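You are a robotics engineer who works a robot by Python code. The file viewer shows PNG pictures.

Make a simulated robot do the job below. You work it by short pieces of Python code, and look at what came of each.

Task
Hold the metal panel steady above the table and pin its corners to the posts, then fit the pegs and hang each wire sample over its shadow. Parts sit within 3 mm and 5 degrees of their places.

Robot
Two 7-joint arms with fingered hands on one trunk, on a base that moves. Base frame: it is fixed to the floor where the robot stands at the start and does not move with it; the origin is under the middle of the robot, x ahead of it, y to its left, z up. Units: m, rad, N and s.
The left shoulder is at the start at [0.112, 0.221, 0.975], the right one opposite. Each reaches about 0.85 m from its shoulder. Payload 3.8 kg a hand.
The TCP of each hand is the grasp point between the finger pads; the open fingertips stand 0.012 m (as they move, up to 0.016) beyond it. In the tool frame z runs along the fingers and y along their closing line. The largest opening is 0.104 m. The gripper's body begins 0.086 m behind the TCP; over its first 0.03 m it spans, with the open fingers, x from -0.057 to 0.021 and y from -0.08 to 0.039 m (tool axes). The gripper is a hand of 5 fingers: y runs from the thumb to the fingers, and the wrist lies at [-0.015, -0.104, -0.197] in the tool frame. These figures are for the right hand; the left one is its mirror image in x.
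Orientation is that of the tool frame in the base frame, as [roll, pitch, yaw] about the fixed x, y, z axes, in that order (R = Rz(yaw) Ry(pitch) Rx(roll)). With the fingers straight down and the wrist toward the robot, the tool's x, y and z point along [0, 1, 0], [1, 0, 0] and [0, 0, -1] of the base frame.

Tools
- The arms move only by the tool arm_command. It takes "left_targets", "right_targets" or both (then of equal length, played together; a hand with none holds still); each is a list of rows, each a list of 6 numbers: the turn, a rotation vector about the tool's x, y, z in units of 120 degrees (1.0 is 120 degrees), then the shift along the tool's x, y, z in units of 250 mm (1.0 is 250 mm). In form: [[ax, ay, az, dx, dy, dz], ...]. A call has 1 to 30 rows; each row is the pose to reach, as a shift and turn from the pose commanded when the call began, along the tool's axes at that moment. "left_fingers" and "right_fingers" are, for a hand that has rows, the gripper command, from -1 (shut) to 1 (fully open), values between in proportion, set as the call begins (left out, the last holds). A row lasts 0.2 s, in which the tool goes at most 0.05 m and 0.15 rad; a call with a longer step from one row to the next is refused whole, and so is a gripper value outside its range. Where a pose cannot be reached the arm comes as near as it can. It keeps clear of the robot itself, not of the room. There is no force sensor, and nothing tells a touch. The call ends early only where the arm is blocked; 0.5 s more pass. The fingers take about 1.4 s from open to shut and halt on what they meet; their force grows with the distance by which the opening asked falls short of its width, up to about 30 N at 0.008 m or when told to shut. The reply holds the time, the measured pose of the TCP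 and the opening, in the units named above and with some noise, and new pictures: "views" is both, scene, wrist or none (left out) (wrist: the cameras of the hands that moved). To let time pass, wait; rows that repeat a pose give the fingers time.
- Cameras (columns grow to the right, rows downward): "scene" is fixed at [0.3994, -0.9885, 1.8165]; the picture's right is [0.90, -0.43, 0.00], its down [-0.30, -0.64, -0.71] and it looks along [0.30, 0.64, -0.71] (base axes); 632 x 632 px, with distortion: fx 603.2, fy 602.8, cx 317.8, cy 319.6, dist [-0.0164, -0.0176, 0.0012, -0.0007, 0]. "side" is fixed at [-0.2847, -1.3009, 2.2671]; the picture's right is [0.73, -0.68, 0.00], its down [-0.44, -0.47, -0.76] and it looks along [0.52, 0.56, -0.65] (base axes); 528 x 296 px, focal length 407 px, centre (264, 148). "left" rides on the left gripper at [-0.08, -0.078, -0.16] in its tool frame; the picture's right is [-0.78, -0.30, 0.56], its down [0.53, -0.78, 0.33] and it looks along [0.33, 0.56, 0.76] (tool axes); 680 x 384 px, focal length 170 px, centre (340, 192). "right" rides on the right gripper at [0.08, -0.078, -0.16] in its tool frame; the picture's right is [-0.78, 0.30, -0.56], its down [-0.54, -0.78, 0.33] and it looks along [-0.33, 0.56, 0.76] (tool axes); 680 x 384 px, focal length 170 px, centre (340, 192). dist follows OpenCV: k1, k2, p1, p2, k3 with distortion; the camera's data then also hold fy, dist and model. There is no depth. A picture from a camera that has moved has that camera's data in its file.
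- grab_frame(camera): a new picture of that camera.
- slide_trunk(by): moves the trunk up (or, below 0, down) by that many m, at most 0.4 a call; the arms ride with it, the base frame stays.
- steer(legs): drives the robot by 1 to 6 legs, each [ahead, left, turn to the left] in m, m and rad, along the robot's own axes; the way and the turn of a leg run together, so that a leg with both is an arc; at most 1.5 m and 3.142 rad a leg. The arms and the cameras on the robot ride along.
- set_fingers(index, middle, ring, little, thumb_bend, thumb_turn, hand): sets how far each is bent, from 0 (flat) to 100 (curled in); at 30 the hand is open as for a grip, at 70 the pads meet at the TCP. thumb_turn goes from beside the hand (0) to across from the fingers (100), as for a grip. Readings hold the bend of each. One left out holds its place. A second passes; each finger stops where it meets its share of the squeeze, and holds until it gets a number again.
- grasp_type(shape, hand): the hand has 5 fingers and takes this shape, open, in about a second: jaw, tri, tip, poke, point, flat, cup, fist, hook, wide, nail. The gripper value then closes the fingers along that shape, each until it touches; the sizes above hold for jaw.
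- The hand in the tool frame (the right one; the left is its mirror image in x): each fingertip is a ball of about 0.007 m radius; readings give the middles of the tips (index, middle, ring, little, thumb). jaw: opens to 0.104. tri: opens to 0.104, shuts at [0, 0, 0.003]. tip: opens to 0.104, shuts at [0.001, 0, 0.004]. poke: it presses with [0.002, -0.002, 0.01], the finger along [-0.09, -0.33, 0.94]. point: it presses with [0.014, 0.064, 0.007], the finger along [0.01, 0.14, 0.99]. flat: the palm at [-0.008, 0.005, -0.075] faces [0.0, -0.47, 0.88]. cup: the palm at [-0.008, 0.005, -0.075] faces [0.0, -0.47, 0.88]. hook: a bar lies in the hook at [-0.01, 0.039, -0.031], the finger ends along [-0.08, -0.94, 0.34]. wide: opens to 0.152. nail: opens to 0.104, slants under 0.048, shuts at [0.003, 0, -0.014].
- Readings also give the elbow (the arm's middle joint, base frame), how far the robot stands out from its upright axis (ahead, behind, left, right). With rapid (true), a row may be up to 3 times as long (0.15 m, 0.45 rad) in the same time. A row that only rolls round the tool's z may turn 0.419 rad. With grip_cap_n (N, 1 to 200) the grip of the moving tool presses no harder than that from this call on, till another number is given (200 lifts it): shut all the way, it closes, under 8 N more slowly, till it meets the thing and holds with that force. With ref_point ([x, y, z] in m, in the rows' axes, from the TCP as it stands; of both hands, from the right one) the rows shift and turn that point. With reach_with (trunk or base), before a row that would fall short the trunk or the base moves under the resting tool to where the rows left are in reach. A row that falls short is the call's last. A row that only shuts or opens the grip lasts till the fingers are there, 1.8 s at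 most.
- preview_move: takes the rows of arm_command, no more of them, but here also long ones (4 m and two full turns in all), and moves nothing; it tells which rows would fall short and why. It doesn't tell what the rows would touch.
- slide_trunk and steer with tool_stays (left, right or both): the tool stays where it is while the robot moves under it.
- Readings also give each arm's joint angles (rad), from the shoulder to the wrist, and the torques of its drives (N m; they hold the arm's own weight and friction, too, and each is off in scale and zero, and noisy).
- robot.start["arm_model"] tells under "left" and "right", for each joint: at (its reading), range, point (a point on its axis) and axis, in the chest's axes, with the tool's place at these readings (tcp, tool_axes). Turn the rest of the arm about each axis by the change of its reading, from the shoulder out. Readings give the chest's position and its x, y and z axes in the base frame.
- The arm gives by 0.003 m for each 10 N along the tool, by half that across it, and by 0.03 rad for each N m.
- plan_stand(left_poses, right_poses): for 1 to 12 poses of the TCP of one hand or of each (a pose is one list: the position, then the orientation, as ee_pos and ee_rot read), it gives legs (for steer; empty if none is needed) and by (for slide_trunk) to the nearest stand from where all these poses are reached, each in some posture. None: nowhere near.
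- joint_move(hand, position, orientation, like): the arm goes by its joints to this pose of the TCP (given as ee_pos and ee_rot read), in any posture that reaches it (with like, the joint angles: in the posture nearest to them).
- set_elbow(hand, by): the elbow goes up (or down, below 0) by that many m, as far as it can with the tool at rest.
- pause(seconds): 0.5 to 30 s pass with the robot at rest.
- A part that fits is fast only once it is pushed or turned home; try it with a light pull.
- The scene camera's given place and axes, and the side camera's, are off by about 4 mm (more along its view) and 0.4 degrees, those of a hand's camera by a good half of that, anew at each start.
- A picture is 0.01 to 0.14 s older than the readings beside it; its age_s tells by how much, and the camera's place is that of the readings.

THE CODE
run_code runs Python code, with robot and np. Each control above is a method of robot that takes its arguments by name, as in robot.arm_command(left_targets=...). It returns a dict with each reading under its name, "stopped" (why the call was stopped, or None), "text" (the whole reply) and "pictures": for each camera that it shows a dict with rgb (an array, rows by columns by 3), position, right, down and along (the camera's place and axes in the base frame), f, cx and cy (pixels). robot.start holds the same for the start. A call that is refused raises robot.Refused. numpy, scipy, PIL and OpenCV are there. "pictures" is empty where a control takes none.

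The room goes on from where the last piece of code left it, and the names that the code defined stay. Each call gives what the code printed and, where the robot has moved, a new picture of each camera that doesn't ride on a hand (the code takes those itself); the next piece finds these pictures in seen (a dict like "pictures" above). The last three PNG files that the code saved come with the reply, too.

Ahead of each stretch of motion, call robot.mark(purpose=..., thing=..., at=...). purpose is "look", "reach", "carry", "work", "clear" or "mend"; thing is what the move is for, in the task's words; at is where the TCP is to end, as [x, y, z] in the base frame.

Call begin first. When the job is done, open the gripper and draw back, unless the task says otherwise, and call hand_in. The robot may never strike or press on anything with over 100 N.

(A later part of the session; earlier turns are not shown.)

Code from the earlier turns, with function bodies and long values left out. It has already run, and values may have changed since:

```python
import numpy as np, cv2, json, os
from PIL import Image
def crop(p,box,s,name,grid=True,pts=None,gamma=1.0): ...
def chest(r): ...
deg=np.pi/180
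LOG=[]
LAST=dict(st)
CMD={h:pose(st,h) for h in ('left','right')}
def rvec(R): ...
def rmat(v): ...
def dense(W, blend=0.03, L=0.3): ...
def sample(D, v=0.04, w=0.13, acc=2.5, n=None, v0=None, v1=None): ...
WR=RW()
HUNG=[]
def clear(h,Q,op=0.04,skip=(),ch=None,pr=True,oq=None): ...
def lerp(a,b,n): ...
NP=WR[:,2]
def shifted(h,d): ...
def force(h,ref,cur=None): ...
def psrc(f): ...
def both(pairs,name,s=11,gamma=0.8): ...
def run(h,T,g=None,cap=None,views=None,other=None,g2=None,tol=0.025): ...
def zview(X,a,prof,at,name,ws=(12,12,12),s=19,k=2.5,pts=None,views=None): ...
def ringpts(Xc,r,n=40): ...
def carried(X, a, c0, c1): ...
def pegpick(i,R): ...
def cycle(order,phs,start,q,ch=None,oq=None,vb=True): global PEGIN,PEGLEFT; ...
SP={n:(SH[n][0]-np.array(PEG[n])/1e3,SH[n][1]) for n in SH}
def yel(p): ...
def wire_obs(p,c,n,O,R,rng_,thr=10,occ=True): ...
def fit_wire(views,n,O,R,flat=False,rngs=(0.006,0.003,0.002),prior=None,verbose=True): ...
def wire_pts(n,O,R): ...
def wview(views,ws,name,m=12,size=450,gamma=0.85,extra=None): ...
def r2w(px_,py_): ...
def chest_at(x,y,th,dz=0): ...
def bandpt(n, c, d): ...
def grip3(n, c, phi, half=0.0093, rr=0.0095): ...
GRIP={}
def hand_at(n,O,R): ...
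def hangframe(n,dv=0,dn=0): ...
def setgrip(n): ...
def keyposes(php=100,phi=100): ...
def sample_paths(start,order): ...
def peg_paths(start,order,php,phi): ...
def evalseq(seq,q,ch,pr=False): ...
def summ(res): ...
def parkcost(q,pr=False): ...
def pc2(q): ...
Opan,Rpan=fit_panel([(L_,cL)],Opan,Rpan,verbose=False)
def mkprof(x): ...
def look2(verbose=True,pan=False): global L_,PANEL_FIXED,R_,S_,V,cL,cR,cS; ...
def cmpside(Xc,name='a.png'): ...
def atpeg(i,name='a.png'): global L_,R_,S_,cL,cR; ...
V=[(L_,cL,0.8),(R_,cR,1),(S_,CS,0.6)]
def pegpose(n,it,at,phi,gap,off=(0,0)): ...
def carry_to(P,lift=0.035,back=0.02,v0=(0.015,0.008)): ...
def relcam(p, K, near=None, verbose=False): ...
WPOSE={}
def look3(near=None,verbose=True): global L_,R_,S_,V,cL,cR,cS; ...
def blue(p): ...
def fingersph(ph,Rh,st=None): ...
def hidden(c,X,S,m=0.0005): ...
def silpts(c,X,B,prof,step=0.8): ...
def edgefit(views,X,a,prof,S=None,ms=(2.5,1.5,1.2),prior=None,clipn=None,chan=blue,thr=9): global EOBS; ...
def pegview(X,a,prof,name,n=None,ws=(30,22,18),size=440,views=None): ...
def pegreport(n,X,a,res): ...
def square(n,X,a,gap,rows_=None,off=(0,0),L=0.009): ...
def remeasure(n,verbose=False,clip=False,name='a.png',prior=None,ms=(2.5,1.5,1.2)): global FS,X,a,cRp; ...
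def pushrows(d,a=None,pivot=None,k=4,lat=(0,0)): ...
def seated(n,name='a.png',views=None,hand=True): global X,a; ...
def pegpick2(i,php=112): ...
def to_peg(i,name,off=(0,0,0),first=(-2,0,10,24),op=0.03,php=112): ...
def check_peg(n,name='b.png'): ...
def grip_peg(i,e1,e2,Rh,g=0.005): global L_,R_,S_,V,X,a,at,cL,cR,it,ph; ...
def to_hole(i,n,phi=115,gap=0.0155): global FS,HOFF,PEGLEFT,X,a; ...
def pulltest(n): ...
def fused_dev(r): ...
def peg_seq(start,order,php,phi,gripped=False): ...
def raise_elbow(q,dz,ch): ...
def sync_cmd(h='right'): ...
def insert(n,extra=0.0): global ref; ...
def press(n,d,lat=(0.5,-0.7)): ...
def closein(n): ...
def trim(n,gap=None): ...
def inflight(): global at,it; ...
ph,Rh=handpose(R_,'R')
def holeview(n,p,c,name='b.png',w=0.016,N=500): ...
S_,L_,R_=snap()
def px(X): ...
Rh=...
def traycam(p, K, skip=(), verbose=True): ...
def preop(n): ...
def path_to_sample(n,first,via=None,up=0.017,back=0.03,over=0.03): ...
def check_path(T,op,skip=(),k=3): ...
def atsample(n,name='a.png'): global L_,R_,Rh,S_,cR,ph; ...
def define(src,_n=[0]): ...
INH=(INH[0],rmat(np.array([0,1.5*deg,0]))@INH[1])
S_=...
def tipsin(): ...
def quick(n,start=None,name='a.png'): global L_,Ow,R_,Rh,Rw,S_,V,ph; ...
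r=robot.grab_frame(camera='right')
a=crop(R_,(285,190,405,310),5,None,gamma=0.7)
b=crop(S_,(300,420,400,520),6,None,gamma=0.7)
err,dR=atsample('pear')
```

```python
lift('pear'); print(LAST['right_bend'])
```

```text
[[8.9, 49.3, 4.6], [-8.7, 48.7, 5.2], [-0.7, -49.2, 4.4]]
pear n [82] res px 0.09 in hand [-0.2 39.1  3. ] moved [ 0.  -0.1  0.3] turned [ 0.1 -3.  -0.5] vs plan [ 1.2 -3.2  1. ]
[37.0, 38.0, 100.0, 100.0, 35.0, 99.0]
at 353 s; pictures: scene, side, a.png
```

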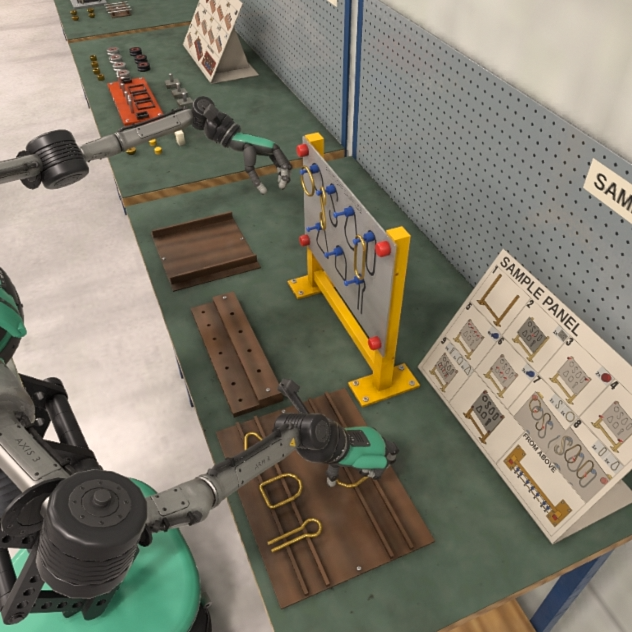

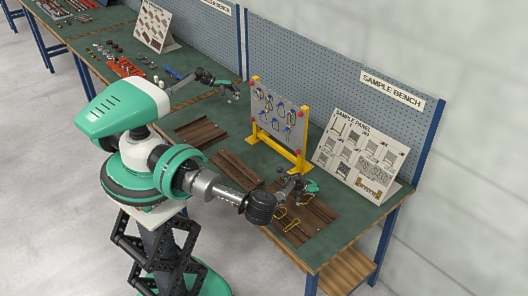

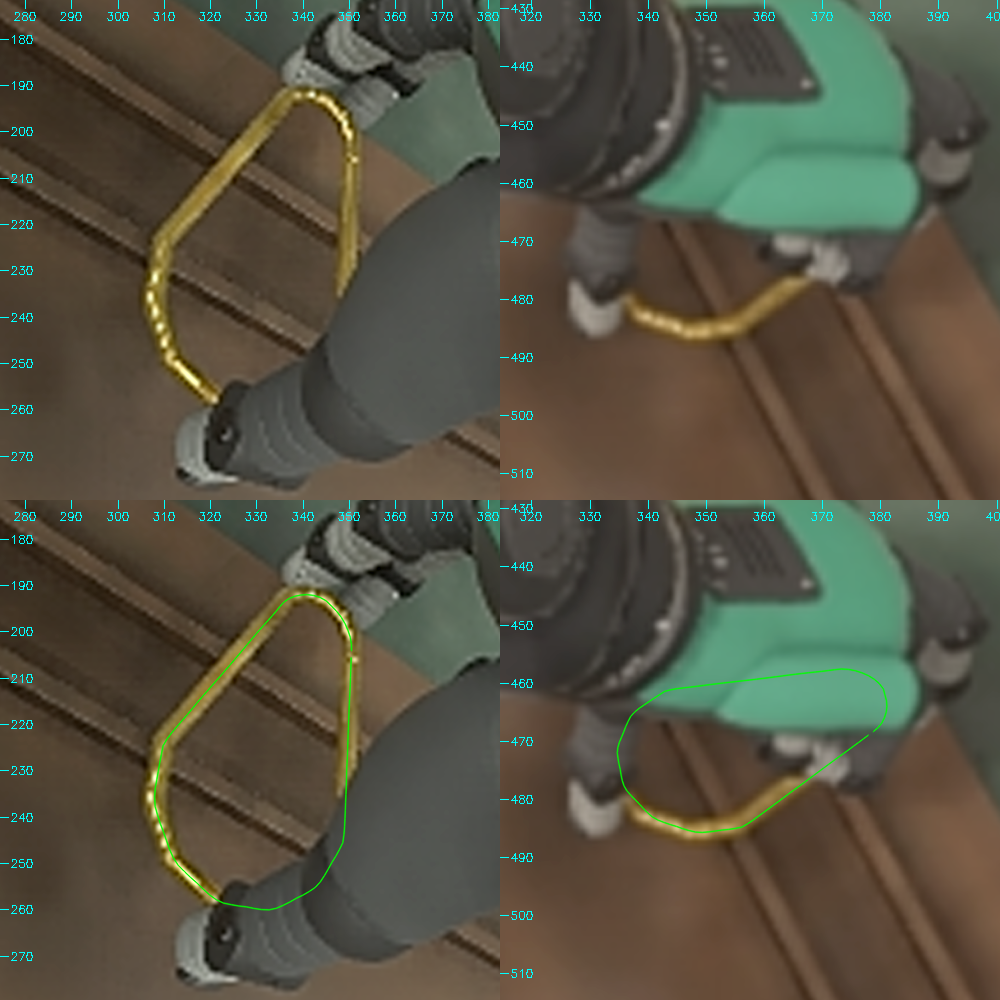

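```python
HOFF=np.array([0.9,-2.5,-0.7])
INH=(INH[0],rmat(np.array([0,1.0*deg,0]))@INH[1])
t,w=carry('pear',out=0.02); print(tipsin(),LAST['right_bend'])
```

```text
n 17 end [ 1.08  0.69 -1.51  1.66 -1.2  -1.39  2.02] margin 0.34 maxdq 0.23 travel 6.3 min|j6| 0.64 err 0.0000 elbow [ 0.44 -0.5   1.16]
clear mm: Ppear 11@16, PD 37@16, panel 37@16, Poval 38@11, Hoval 40@11, table 43@0
every row is in reach
right fingertips at the last pose, as now bent (base frame): [[0.791, -0.198, 1.225], [0.791, -0.216, 1.225], [0.722, -0.232, 1.172], [0.716, -0.244, 1.17], [0.792, -0.21, 1.127]
wire clear mm: Ppear 12@16, HS 37@16, Hoval 40@16, panel 44@16, PD 45@16
right [ 0.7869 -0.2067  1.1756] [1.555 0.016 1.562] open 0.0889  dev mm [-0.3  1.2 -1.2] mrad [ 1.  5. -6.]
   q [1.108, 0.691, -1.552, 1.66, -1.171, -1.408, 2.018] tau [15.15, 1.37, 7.37, 2.07, -0.78, -0.43, -0.04] bend [37.0, 38.0, 100.0, 100.0, 35.0, 99.0]
t 356.9 base [0.1546, -0.1506, 0.134] chest [0.1351, -0.1502, 1.2781] [0.9907, 0.1327, -0.0318]
[[8.9, 49.3, 4.6], [-8.7, 48.7, 5.2], [-0.7, -49.2, 4.4]]
pear n [120, 106, 98] res 0.13 bias [-0.08 -0.05  0.2 ] sd twist 0.4 hand offset [-0.1 -3.1 -0.9] in hand [-0.2 39.4  2.8] turned [-0.8 -0.5 -0.2]
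top wire vs rest (u,v,n) [-1.2  6.7 25. ] turn deg [ 0.8 -0.8  0.3]
[[-9.3, 9.8, -1.3], [8.3, 9.4, -2.7], [1.7, -88.6, -2.2]] [37.0, 38.0, 100.0, 100.0, 35.0, 99.0]
at 357 s; pictures: scene, side, a.png
```

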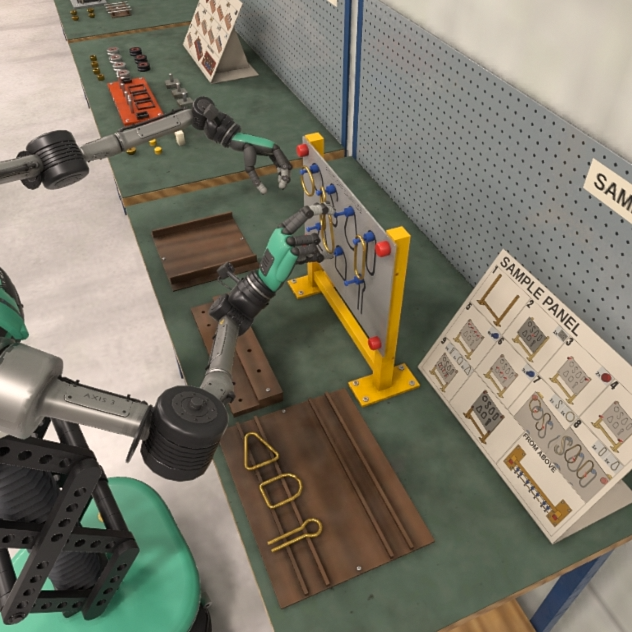

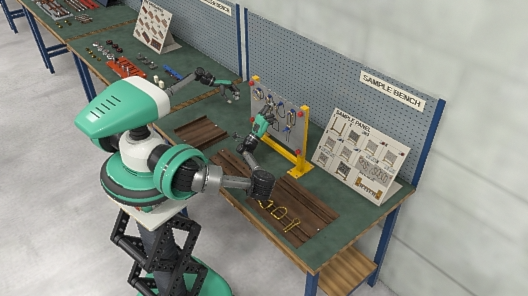

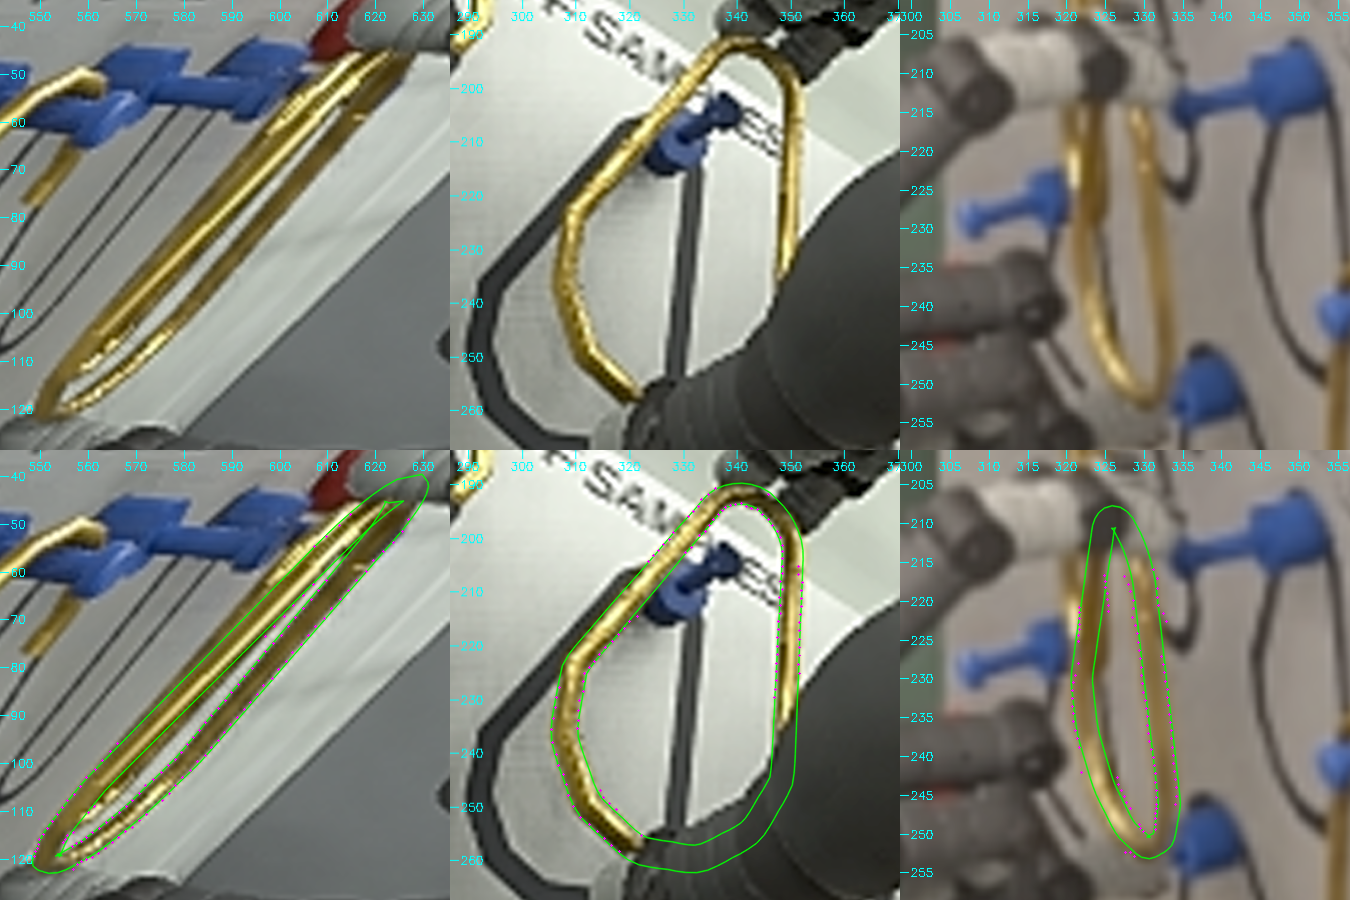

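```python
YAW=0.5
ref=dict(LAST); hook_on('pear',dv=0.4,du=-0.6,dn=0.0); print('F',np.round(force('right',ref),1)); t,w=atpanel('pear'); print(tipsin(),LAST['right_bend'])
```

```text
top wire vs rest (u,v,n) [-1.2  6.7 25. ] turn deg [ 0.8 -0.8  0.3]
F [ 0.4 -0.8  0.3]
pear n [132, 93, 118] res 0.13 bias [-0.12 -0.04  0.19] sd twist 0.3 hand offset [ 0.7 -2.9 -1. ] in hand [-0.3 39.9  2.6] turned [-0.3  0.1  0.1]
top wire vs rest (u,v,n) [0.3 1.1 0.2] turn deg [ 0.4  0.7 -0.1]
[[-9.4, 9.3, -1.5], [8.1, 9.0, -2.9], [1.8, -89.0, -1.9]] [37.0, 38.0, 100.0, 100.0, 35.0, 99.0]
at 358 s; pictures: scene, side, a.png
```

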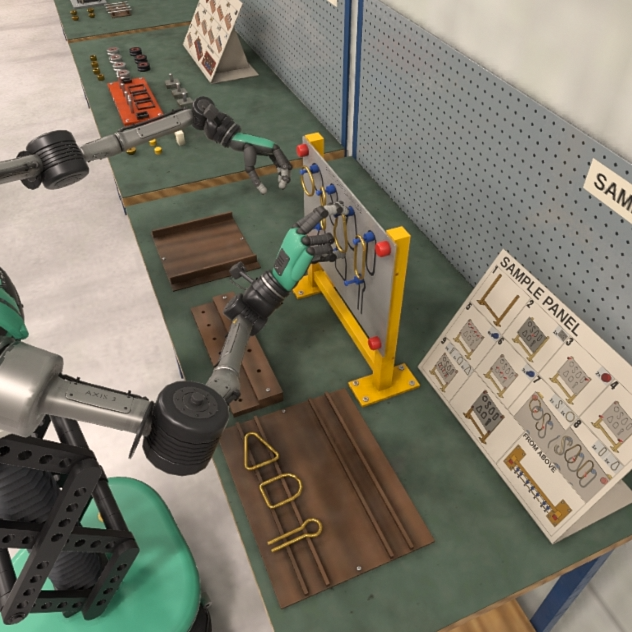

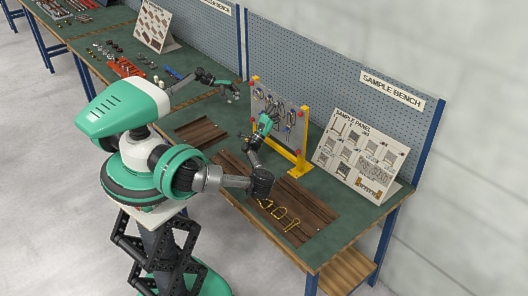

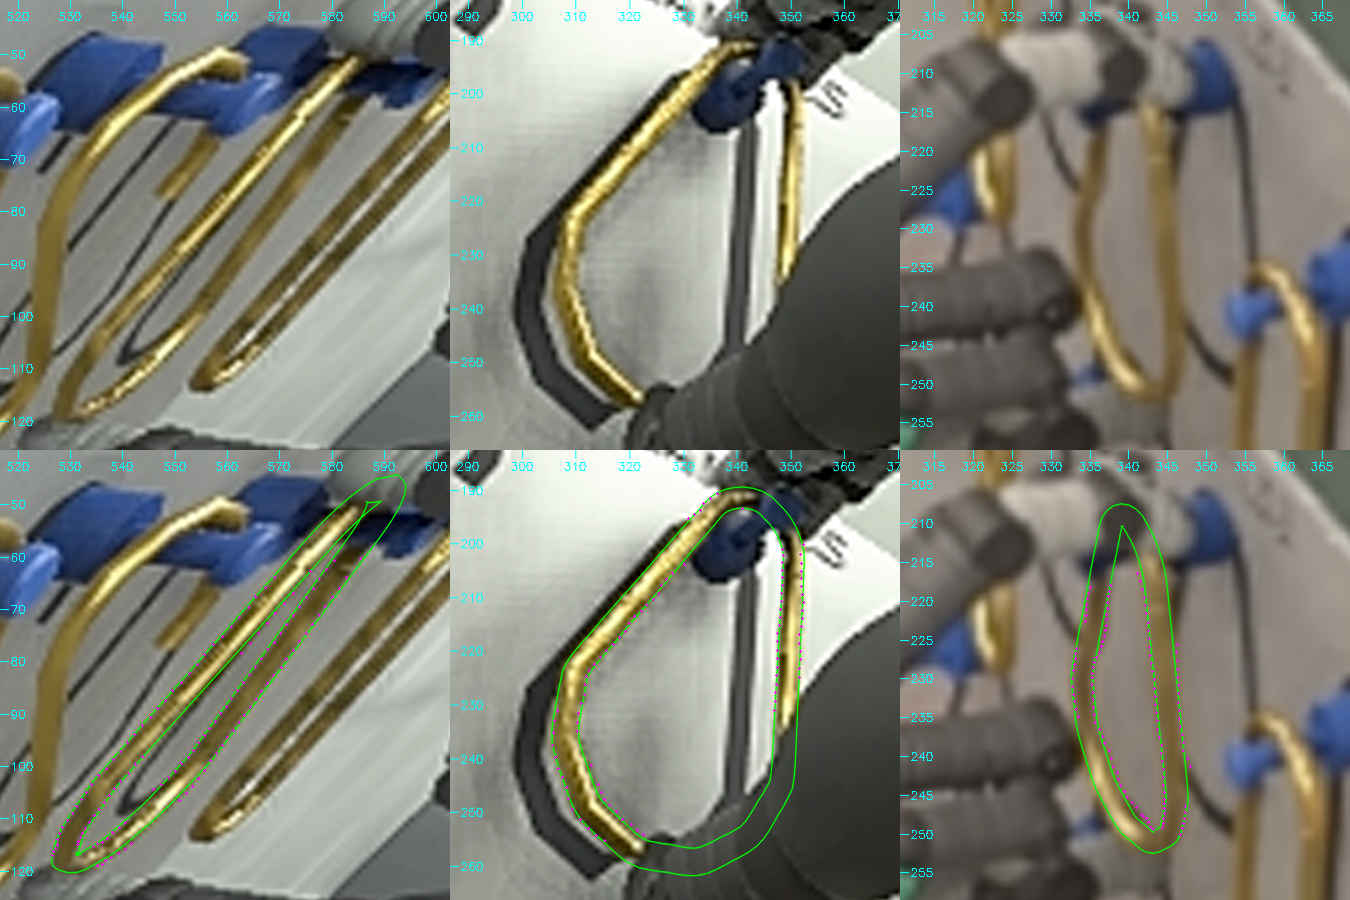

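```python
robot.mark(purpose='clear',thing='wire sample: pear link',at=[float(x) for x in shifted('right',[0,0,26])[0]])
run('right',[CMD['right']],g=1.0); print(LAST['clock'],LAST['right_bend']); t,w=atpanel('pear',grip=False,start=(Ow,Rw))
```

```text
360.2 [31.0, 30.0, 95.0, 97.0, 30.0, 97.0]
pear n [139, 94, 112] res 0.13 bias [-0.11 -0.04  0.19] sd twist 0.3 top wire vs rest (u,v,n) [0.2 0.5 0.4] turn deg [ 0.6  0.9 -0.1]
at 360 s; pictures: scene, side, a.png
```

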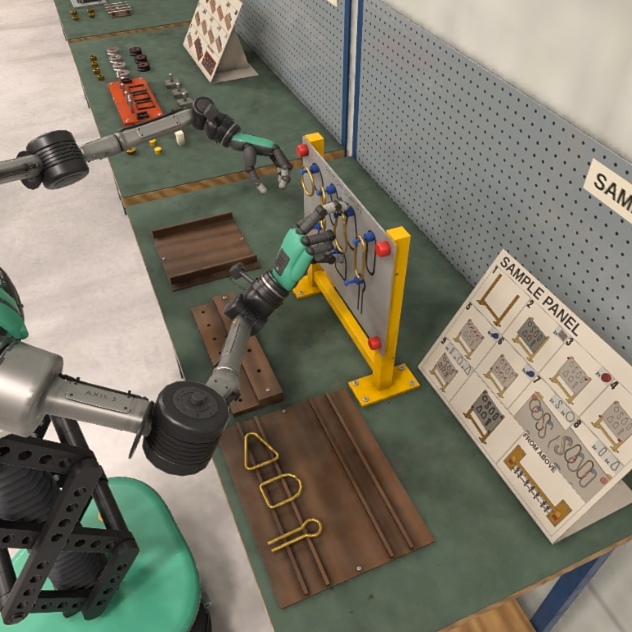

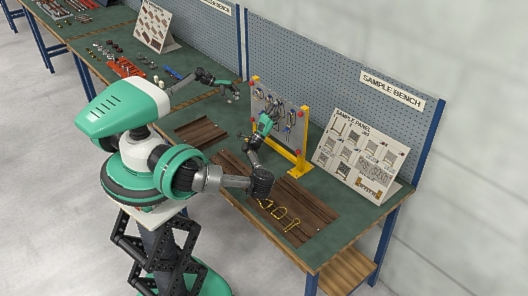

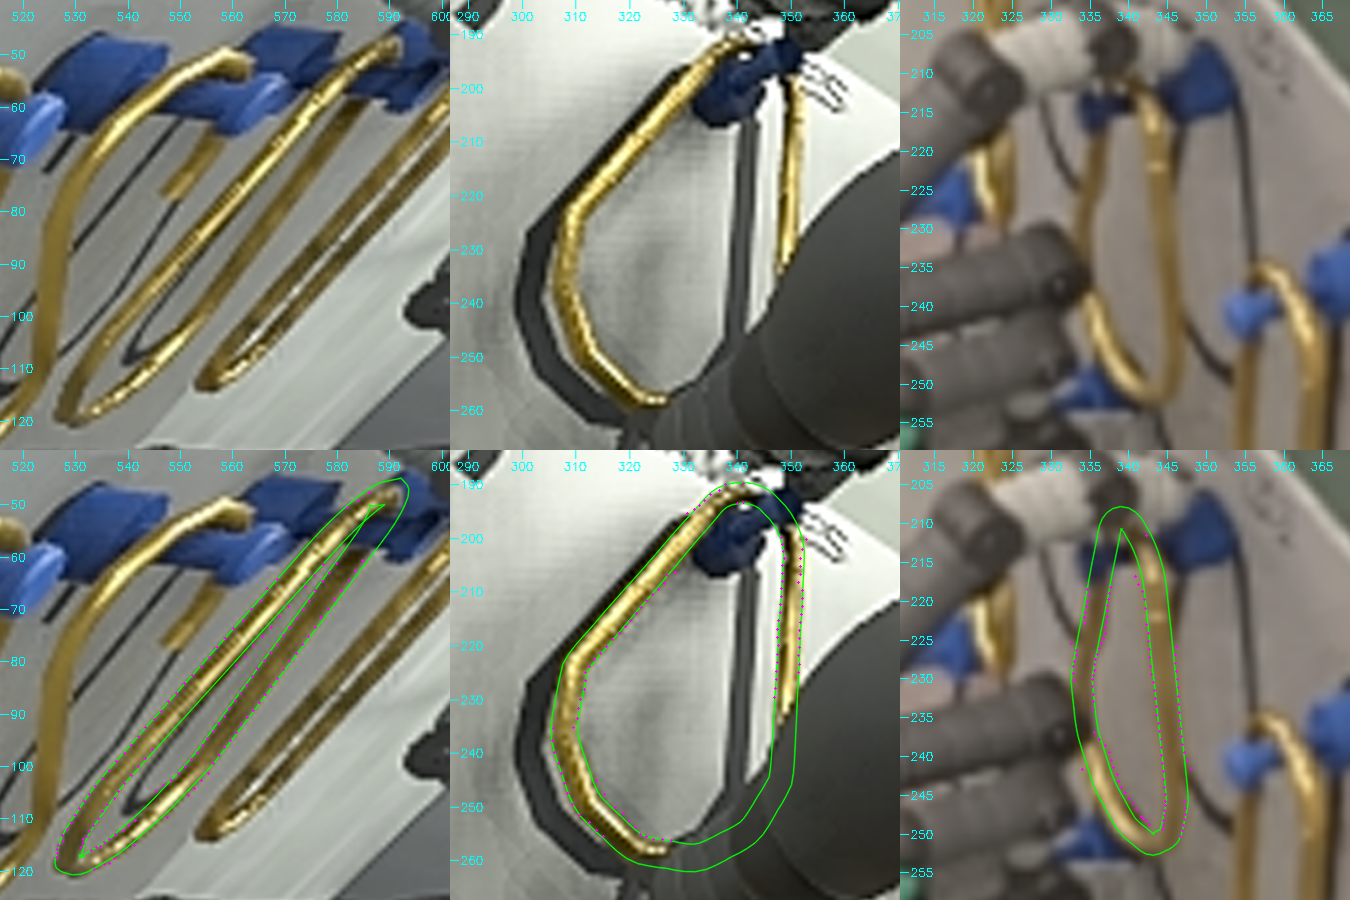

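```python
HUNG.append('pear'); WPOSE['pear']=(Ow.copy(),Rw.copy())
W=(wire_pts('S',*WPOSE['S'])-neck('S'))@WR*1e3; sel=W[(W[:,0]>8)&(W[:,1]>-25)]; print(np.round(sel,1))
i=np.argmin(np.abs(sel[:,1]+8.5)); u,v,nn=sel[i]
A=tip_to('S',u,v,26); B=tip_to('S',u,v,nn+8.6+2.5); p,R=CMD['right']; d=(A[0]-p)@NP
T=sample(dense([CMD['right'],(p+NP*d,R),A,B],[0.007,0.006]),v=0.035,v0=(0.012,0.004),v1=(0.006,0.004))
c,ok=check_path(T+[(B[0]-NP*0.006,R)],0.104,k=2); print(np.round([(t[0]-p)@WR*1e3 for t in T],1))
```

```text
[[ 15.4 -17.2   3.7]
 [ 15.9 -15.3   3.8]
 [ 16.4 -13.3   3.9]
 [ 16.6 -11.3   4. ]
 [ 16.4  -9.2   3.9]
 [ 15.9  -7.3   3.9]
 [ 15.2  -5.4   3.7]
 [ 14.3  -3.6   3.6]
 [ 13.2  -1.9   3.4]
 [ 11.9  -0.3   3.2]
 [ 10.4   1.    2.9]
 [  8.8   2.2   2.6]]
 n 9 end [ 1.08  0.51 -1.56  1.44 -1.2  -1.4   2.08] margin 0.58 maxdq 0.09 travel 0.8 min|j6| 1.35 err 0.0000 elbow [ 0.45 -0.45  1.14]
clear mm: PD -2@6, HS -2@6, PS 4@6, Hpear 7@6, Ppear 10@0, panel 21@6
every row is in reach
right fingertips at the last pose, as now bent (base frame): [[0.808, -0.148, 1.2], [0.809, -0.166, 1.203], [0.751, -0.184, 1.137], [0.743, -0.196, 1.136], [0.807, -0.159, 1.084]
[[  0.    0.    2.3]
 [ -0.    0.   10. ]
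 [ -6.9  -3.5  25.4]
 [-33.  -17.   25.4]
 [-47.6 -24.5  25.2]
 [-51.  -26.3  19. ]
 [-51.  -26.3  15.6]
 [-51.  -26.3  14.4]]
at 360 s; pictures: scene, side
```

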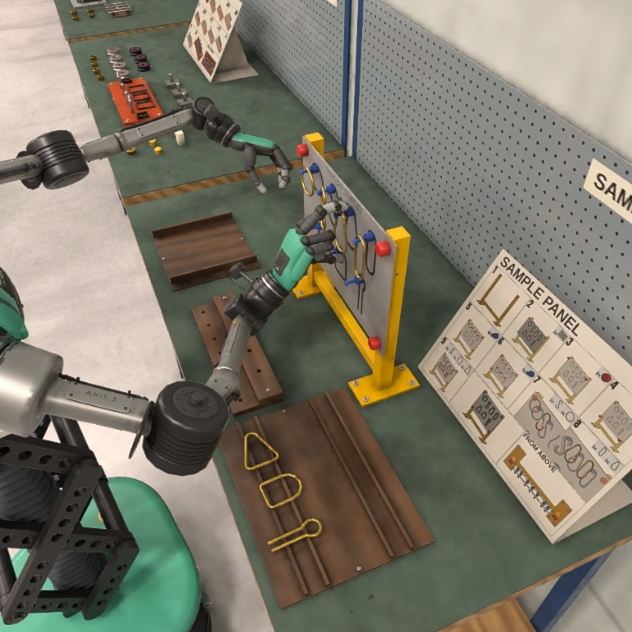

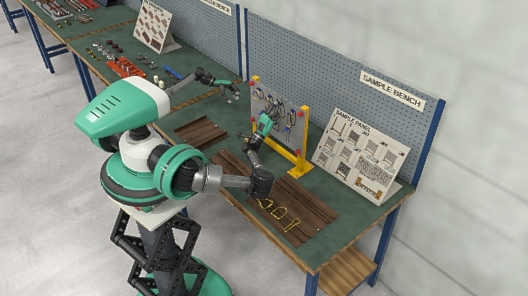

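```python
define('''
def tip_to2(n,u,v,nn,w=(0,0,0),k=0):
    dR=rmat(WR@np.array(w)*deg); t=tip_now(k); off=ph-CMD['right'][0]
    return (neck(n)+WR@np.array([u,v,nn])/1e3+dR@(ph-t)-off,dR@CMD['right'][1])
''')
wv=(-4,0,-3)
A=tip_to2('S',u,v,26,wv); B=tip_to2('S',u,v,nn+8.6+2.5,wv); p,R=CMD['right']
T=sample(dense([CMD['right'],(p+NP*0.0255,R),A,B],[0.007,0.006]),v=0.035,v0=(0.012,0.004),v1=(0.006,0.004))
c,ok=check_path(T+[(B[0]-NP*0.006,B[1])],0.104,skip=('HS',),k=2); assert ok and c>0.002
robot.mark(purpose='mend',thing='wire sample: S hook',at=[float(x) for x in B[0]])
run('right',T); t,w=atpanel('S',grip=False,start=WPOSE['S']); g=tipgap('S'); check_hung('pear',None,True)
```

```text
n 9 end [ 1.08  0.51 -1.53  1.5  -1.12 -1.4   2.05] margin 0.58 maxdq 0.09 travel 0.8 min|j6| 1.35 err 0.0000 elbow [ 0.45 -0.45  1.14]
clear mm: PS 4@6, PD 4@6, Hpear 7@6, Ppear 10@0, panel 21@6, Hoval 45@0
every row is in reach
right fingertips at the last pose, as now bent (base frame): [[0.808, -0.148, 1.2], [0.809, -0.166, 1.202], [0.746, -0.18, 1.139], [0.738, -0.192, 1.138], [0.8, -0.152, 1.083]]
S n [126, 89, 37] res 0.15 bias [-0.1  -0.04  0.2 ] sd twist 0.6 top wire vs rest (u,v,n) [-0.5  0.   1. ] turn deg [ -0.  -10.5   1.5]
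tip at [16.8 -8.3 14.7] to wire [ -0.8  -0.4 -10.7] gap 1.2
pear n [109, 121, 45] res 0.15 bias [-0.12  0.19 -0.03] sd twist 0.3 top wire vs rest (u,v,n) [0.4 0.4 0.4] turn deg [ 0.6  0.8 -0.2]
   vs shadow: mean [-0.1  0.3 -0.1] max 0.8
at 362 s; pictures: scene, side, a.png
```

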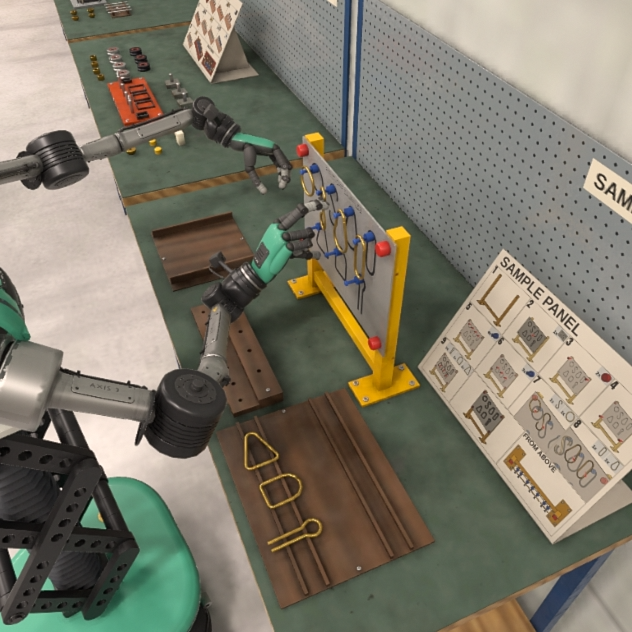

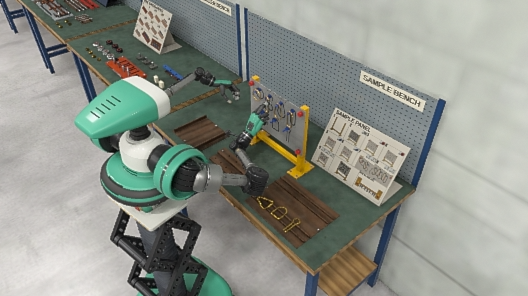

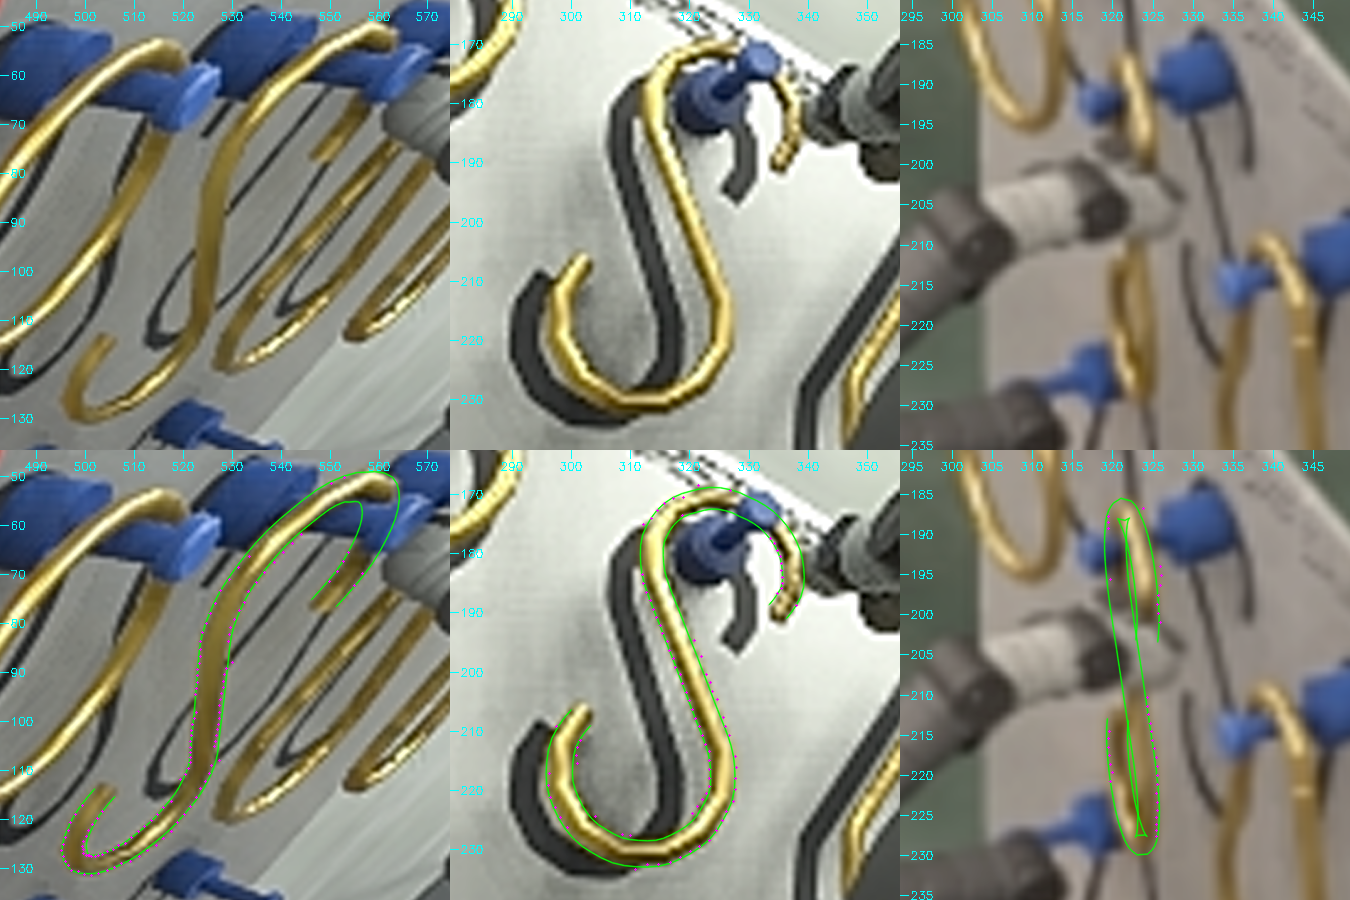

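```python
run('right',lerp(CMD['right'],shifted('right',[-0.6,0,-5.0]),4)); t,w=atpanel('S',grip=False,start=(Ow,WR@rmat(np.array([0,-3*deg,1.5*deg])))); g=tipgap('S')
```

```text
S n [96, 93, 62] res 0.16 bias [-0.11 -0.03  0.19] sd twist 0.6 top wire vs rest (u,v,n) [0.2 0.1 1. ] turn deg [0.6 3.4 0.5]
tip at [16.1 -8.3  9.8] to wire [ 0.5 -0.7 -9.9] gap 0.4
at 364 s; pictures: scene, side, a.png
```

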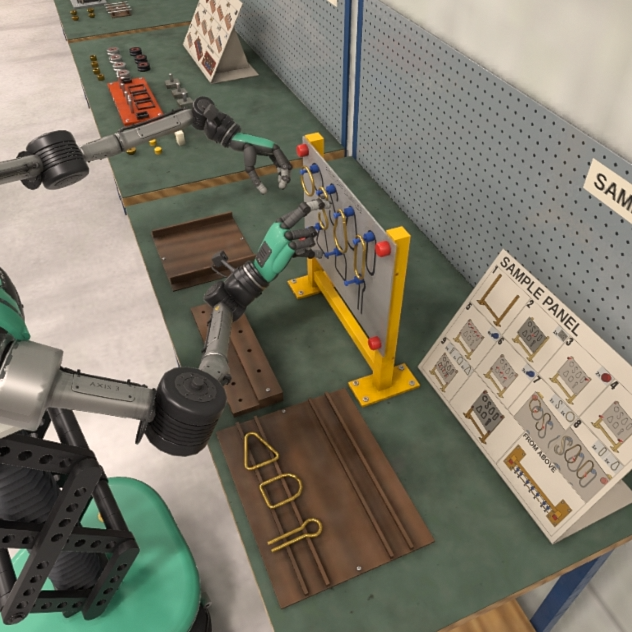

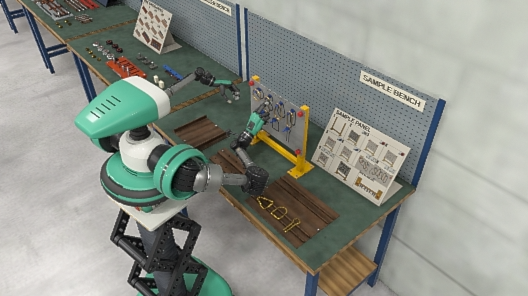

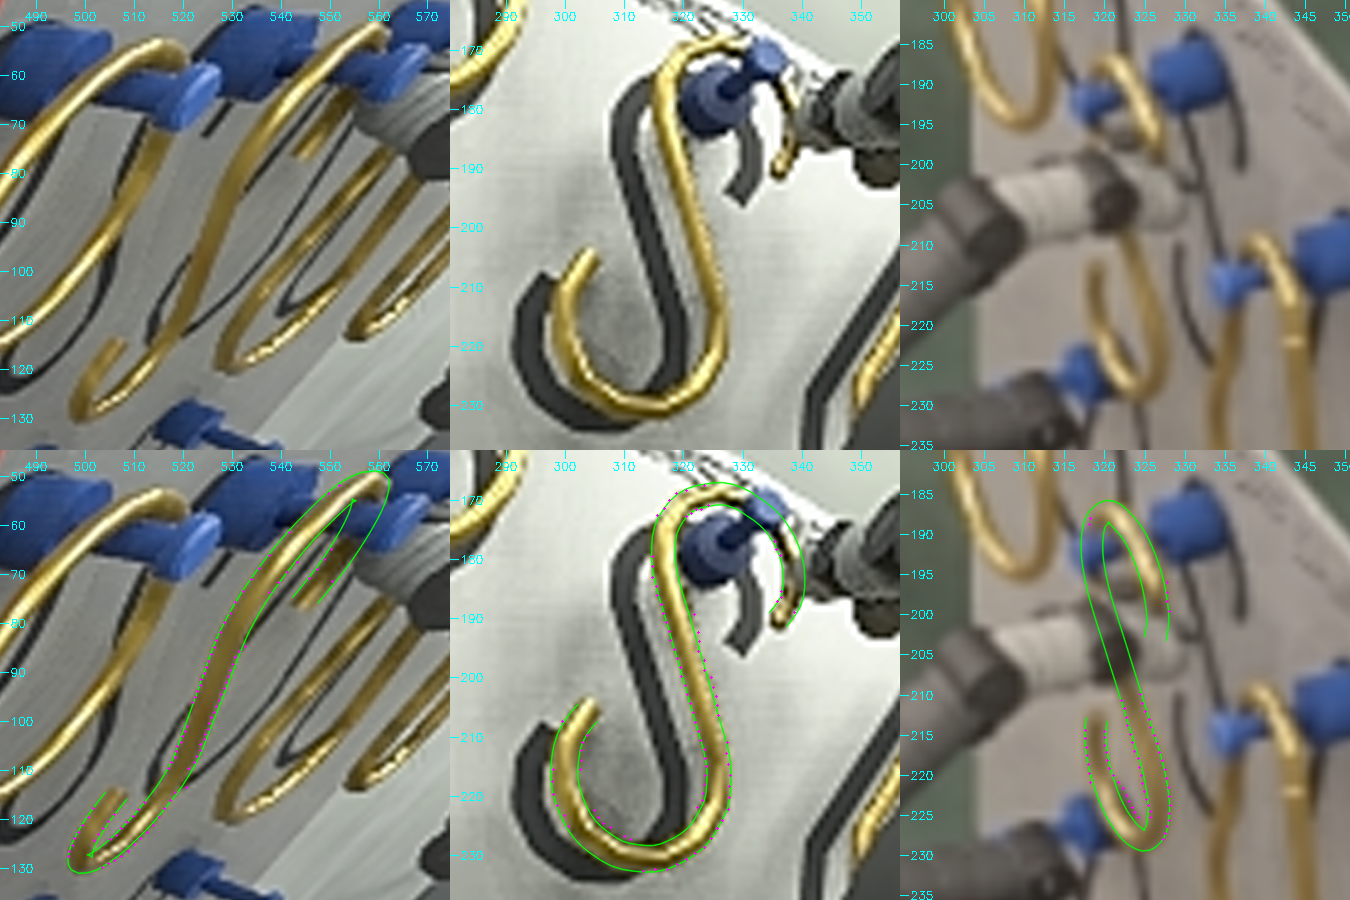

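```python
FS=fingersph(ph,Rh)
for sub in ([0],[1],[2],[0,1],[1,2],[0,2]):
    O1=Ow.copy()
    O2,R2=fit_edges([V[k] for k in sub],'S',Ow,Rw,S=FS,ms=(1.2,0.9),prior=(lambda O,R:(O-O1)/0.0003) if len(sub)==1 else None); print(sub,end=' '); wreport('S',O2,R2)
print(np.round(rvec(WR.T@Rpan)/deg,2))
```

```text
S n [97] res 0.13 bias [-0.11] sd twist 0.7 [0] top wire vs rest (u,v,n) [ 0.3 -0.3  1.1] turn deg [ 0.4  3.4 -0.3]
S n [102] res 0.18 bias [-0.] sd twist 1.8 [1] top wire vs rest (u,v,n) [0.3 0.1 0.7] turn deg [-0.8  5.1  0.1]
S n [64] res 0.09 bias [0.2] sd twist 1.8 [2] top wire vs rest (u,v,n) [0.5 0.  1.1] turn deg [ 1.3  3.3 -1.5]
S n [96, 93] res 0.17 bias [-0.11 -0.03] sd twist 0.7 [0, 1] top wire vs rest (u,v,n) [0.3 0.1 1. ] turn deg [0.5 3.5 0.5]
S n [98, 63] res 0.17 bias [-0.01  0.2 ] sd twist 1.3 [1, 2] top wire vs rest (u,v,n) [0.3 0.4 0.3] turn deg [-0.1  3.3  0.4]
S n [98, 57] res 0.14 bias [-0.11  0.19] sd twist 0.7 [0, 2] top wire vs rest (u,v,n) [ 1.5 -0.9  0.8] turn deg [ 0.4  3.2 -0.4]
[ 0.02 -0.01  0.05]
at 364 s; pictures: none, as the robot has not moved
```

```python
WPOSE['S']=(Ow.copy(),Rw.copy())
define('''
def mkgrip(n,c,phi,sep=0.0093,rr=0.0095,depth=0.003):
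    # fingers come along -y_tool, thumb along +y_tool, on the line through c (sample frame, mm) at angle phi
    y=np.array([np.cos(phi*deg),np.sin(phi*deg),0]); z=np.array([0,0,-1.]); x=np.cross(y,z); P=np.c_[SP[n][0],0*SP[n][0][:,0]]
    k=np.linspace(0,len(P)-1,len(P)*6); P=np.array([np.interp(k,np.arange(len(P)),P[:,j]) for j in range(3)]).T; c=np.r_[np.array(c)/1e3,0]
    def hit(o,d):
        a=(P-o)@d; b=np.linalg.norm(P-o-a[:,None]*d,axis=1); m=b<rr; return (a[m]+np.sqrt(rr*rr-b[m]**2)).max()
    f1,f2,th=hit(c+x*sep,y),hit(c-x*sep,y),hit(c,-y); f=(f1+f2)/2; mid=c+y*(f-th)/2
    return (mid+[0,0,depth],np.c_[x,y,z],f+th-0.014,np.array([c+x*sep+y*f1,c-x*sep+y*f2,c-y*th])[:,:2])
''')
for n,c,phi in (('D',(0,-30),90),('cotter',(0,-40),90),('tri',(24.3,-61.3),-21),('tri',(-24.3,-61.3),21),('tri',(-24.3,-61.3),15)):
    g=mkgrip(n,c,phi); print(n,phi,np.round(g[0]*1e3,1),round(g[2],4),np.round(g[3]*1e3,1).tolist())
print(np.round(GRIP['D'][1],2)); print(np.round(SP['tri'][0][::2]*1e3,1).tolist()); print(np.round(SP['cotter'][0][[0,1,2,-3,-2,-1]]*1e3,1).tolist())
```

```text
D 90 [  0.  -29.5   3. ] 0.069 [[-9.3, 12.0], [9.3, 12.0], [-0.0, -71.0]]
cotter 90 [  0.  -39.5   3. ] 0.0891 [[-9.3, 12.1], [9.3, 11.9], [-0.0, -91.1]]
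tri -21 [  0.5 -52.1   3. ] 0.0587 [[38.8, -56.9], [30.0, -73.5], [-33.5, -39.1]]
tri 21 [ -1.9 -52.7   3. ] 0.0616 [[30.2, -30.4], [36.6, -47.9], [-37.2, -66.2]]
tri 15 [ -1.2 -55.1   3. ] 0.0618 [[32.4, -36.5], [38.3, -54.1], [-37.8, -64.9]]
[[-1.  0.  0.]
 [ 0.  1.  0.]
 [ 0.  0. -1.]]
[[9.9, -2.4], [7.8, 0.8], [4.8, 2.9], [1.3, 3.8], [-2.5, 4.6], [-6.1, 2.9], [-8.8, 0.2], [-10.5, -3.3], [-11.9, -7.1], [-13.2, -10.9], [-14.6, -14.6], [-16.0, -18.4], [-17.3, -22.1], [-18.7, -25.9], [-20.0, -29.6], [-21.3, -33.4], [-22.7, -37.2], [-24.0, -40.9], [-25.4, -44.7], [-26.7, -48.4], [-28.1, -52.2], [-29.2, -56.1], [-29.5, -59.8], [-28.2, -62.8], [-25.9, -64.9], [-22.4, -66.0], [-18.4, -66.5], [-14.4, -66.4], [-10.4, -66.4], [-6.4, -66.4], [-2.4, -66.4], [1.5, -66.4], [5.5, -66.4], [9.5, -66.4], [13.5, -66.4], [17.5, -66.5], [21.5, -66.2], [25.2, -65.2], [27.8, -63.3], [29.2, -60.6], [29.2, -57.0], [28.3, -53.1], [27.0, -49.3], [25.6, -45.6], [24.3, -41.8], [22.9, -38.1], [21.5, -34.3], [20.2, -30.5], [18.8, -26.8], [17.5, -23.0], [16.1, -19.3], [14.8, -15.5], [13.4, -11.8], [12.0, -8.0], [10.6, -4.3]]
[[6.9, -84.5], [7.0, -82.5], [7.0, -80.5], [-6.8, -80.5], [-6.8, -82.5], [-6.9, -84.5]]
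at 364 s; pictures: none, as the robot has not moved
```

```python
GOLD=dict(GRIP)
GRIP['cotter']=mkgrip('cotter',(0,-40),90)
TG={-21:mkgrip('tri',(22.5,-59.5),-21),21:mkgrip('tri',(-22.5,-59.5),21),15:mkgrip('tri',(-22.5,-59.5),15),69:GOLD['tri']}
for k,g in TG.items(): print(k,np.round(g[0]*1e3,1),round(g[2],4),np.round(np.array(g[3])*1e3,1).tolist())
define('''
def seq_for(start,order,out=0.012):
    res=[]; st=start
    for n in order:
        pk=hand_at(n,*TRAY[n]); T=pick_path(st,n,first=(3,14),out=out,back=0.02); res.append(('pk'+n,T+lerp(T[-1],pk,2)))
        hg=hand_at(n,*hangframe(n)); T=hang_path(pk,hand_at(n,*hangframe(n,0.007,0.024)),out=out); res.append(('hg'+n,T+lerp(T[-1],hg,2))); st=hg
    return res
''')
q0=np.array(LAST['right_joint angles']); ch=chest(LAST)
r=evalseq(seq_for(CMD['right'],['D','cotter'],0.0),q0,ch,True); q1=r[-1][-1]; st=hand_at('cotter',*hangframe('cotter'))
for k,g in TG.items():
    GRIP['tri']=g; print('phi',k); sq=seq_for(st,['tri'],0.01); r2=evalseq(sq,q1,ch,True)
    clear('right',[r2[-1][-1]],g[2]+0.015,('Ptri',))
```

```text
-21 [  0.9 -51.2   3. ] 0.0589 [[38.6, -55.7], [31.1, -72.8], [-33.1, -38.1]]
21 [ -2.3 -51.7   3. ] 0.0617 [[29.9, -29.4], [36.2, -46.9], [-37.6, -65.3]]
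15 [ -1.6 -53.9   3. ] 0.0618 [[32.0, -35.3], [38.1, -52.9], [-38.2, -63.7]]
69 [-10.7 -31.9   3. ] 0.0776 [[-3.0, 14.0], [14.4, 7.6], [-27.1, -74.7]]
      pkD n 20 m 0.16 dq 0.23 tr 6.4 e 0.0000 belly 118 [ 0.89  1.62 -1.55  2.12  0.43 -0.62  1.29]
      hgD n 20 m 0.21 dq 0.25 tr 7.0 e 0.0000 belly 106 [ 0.98  0.36 -1.59  1.14 -1.26 -1.48  2.23]
 pkcotter n 21 m 0.23 dq 0.32 tr 8.4 e 0.0000 belly 104 [ 0.66  1.76 -1.39  2.    0.5  -0.35  1.21]
 hgcotter n 20 m 0.26 dq 0.34 tr 8.2 e 0.0000 belly 121 [ 1.02  0.59 -1.71  1.27 -1.21 -1.53  2.35]
phi -21
    pktri n 21 m 0.16 dq 0.17 tr 5.3 e 0.0000 belly 120 [ 0.93  1.35 -1.57  2.23  0.33 -1.22  1.78]
    hgtri n 23 m 0.00 dq 0.59 tr 9.8 e 0.0665 belly -45 [ 0.57 -0.4  -0.4   1.15 -1.3  -1.31  3.  ]
clear mm: belly -32@0, panel 23@0, PD 23@0, HS 58@0, postL 60@0, Hpear 66@0
phi 21
    pktri n 21 m 0.19 dq 0.30 tr 7.4 e 0.0000 belly 120 [ 1.15  1.53 -1.8   2.17  0.49 -0.56  1.01]
    hgtri n 23 m 0.00 dq 0.60 tr 12.0 e 0.0724 belly -15 [ 0.73 -0.37 -0.61  0.5  -1.63 -1.47  3.  ]
clear mm: belly -5@0, rack -1@0, rack2 3@0, table 17@0, panel 30@0, PD 53@0
phi 15
    pktri n 21 m 0.18 dq 0.26 tr 7.0 e 0.0000 belly 120 [ 1.13  1.52 -1.79  2.19  0.41 -0.63  1.17]
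    hgtri n 23 m 0.00 dq 0.79 tr 11.7 e 0.0341 belly -25 [ 0.7  -0.4  -0.51  0.7  -1.67 -1.41  3.  ]
clear mm: belly -12@0, panel 23@0, PD 23@0, NBL 42@0, postL 44@0, rack 45@0
phi 69
    pktri n 23 m 0.37 dq 0.99 tr 10.1 e 0.0061 belly 120 [ 0.33  1.42 -0.83  1.95 -1.39  0.63  2.27]
    hgtri n 23 m 0.00 dq 0.62 tr 12.4 e 0.0000 belly -62 [ 0.78 -0.4  -0.28  0.37 -2.47 -1.32  2.69]
clear mm: rack -3@0, belly 11@0, panel 12@0, HS 15@0, rack2 17@0, table 25@0
at 364 s; pictures: none, as the robot has not moved
```

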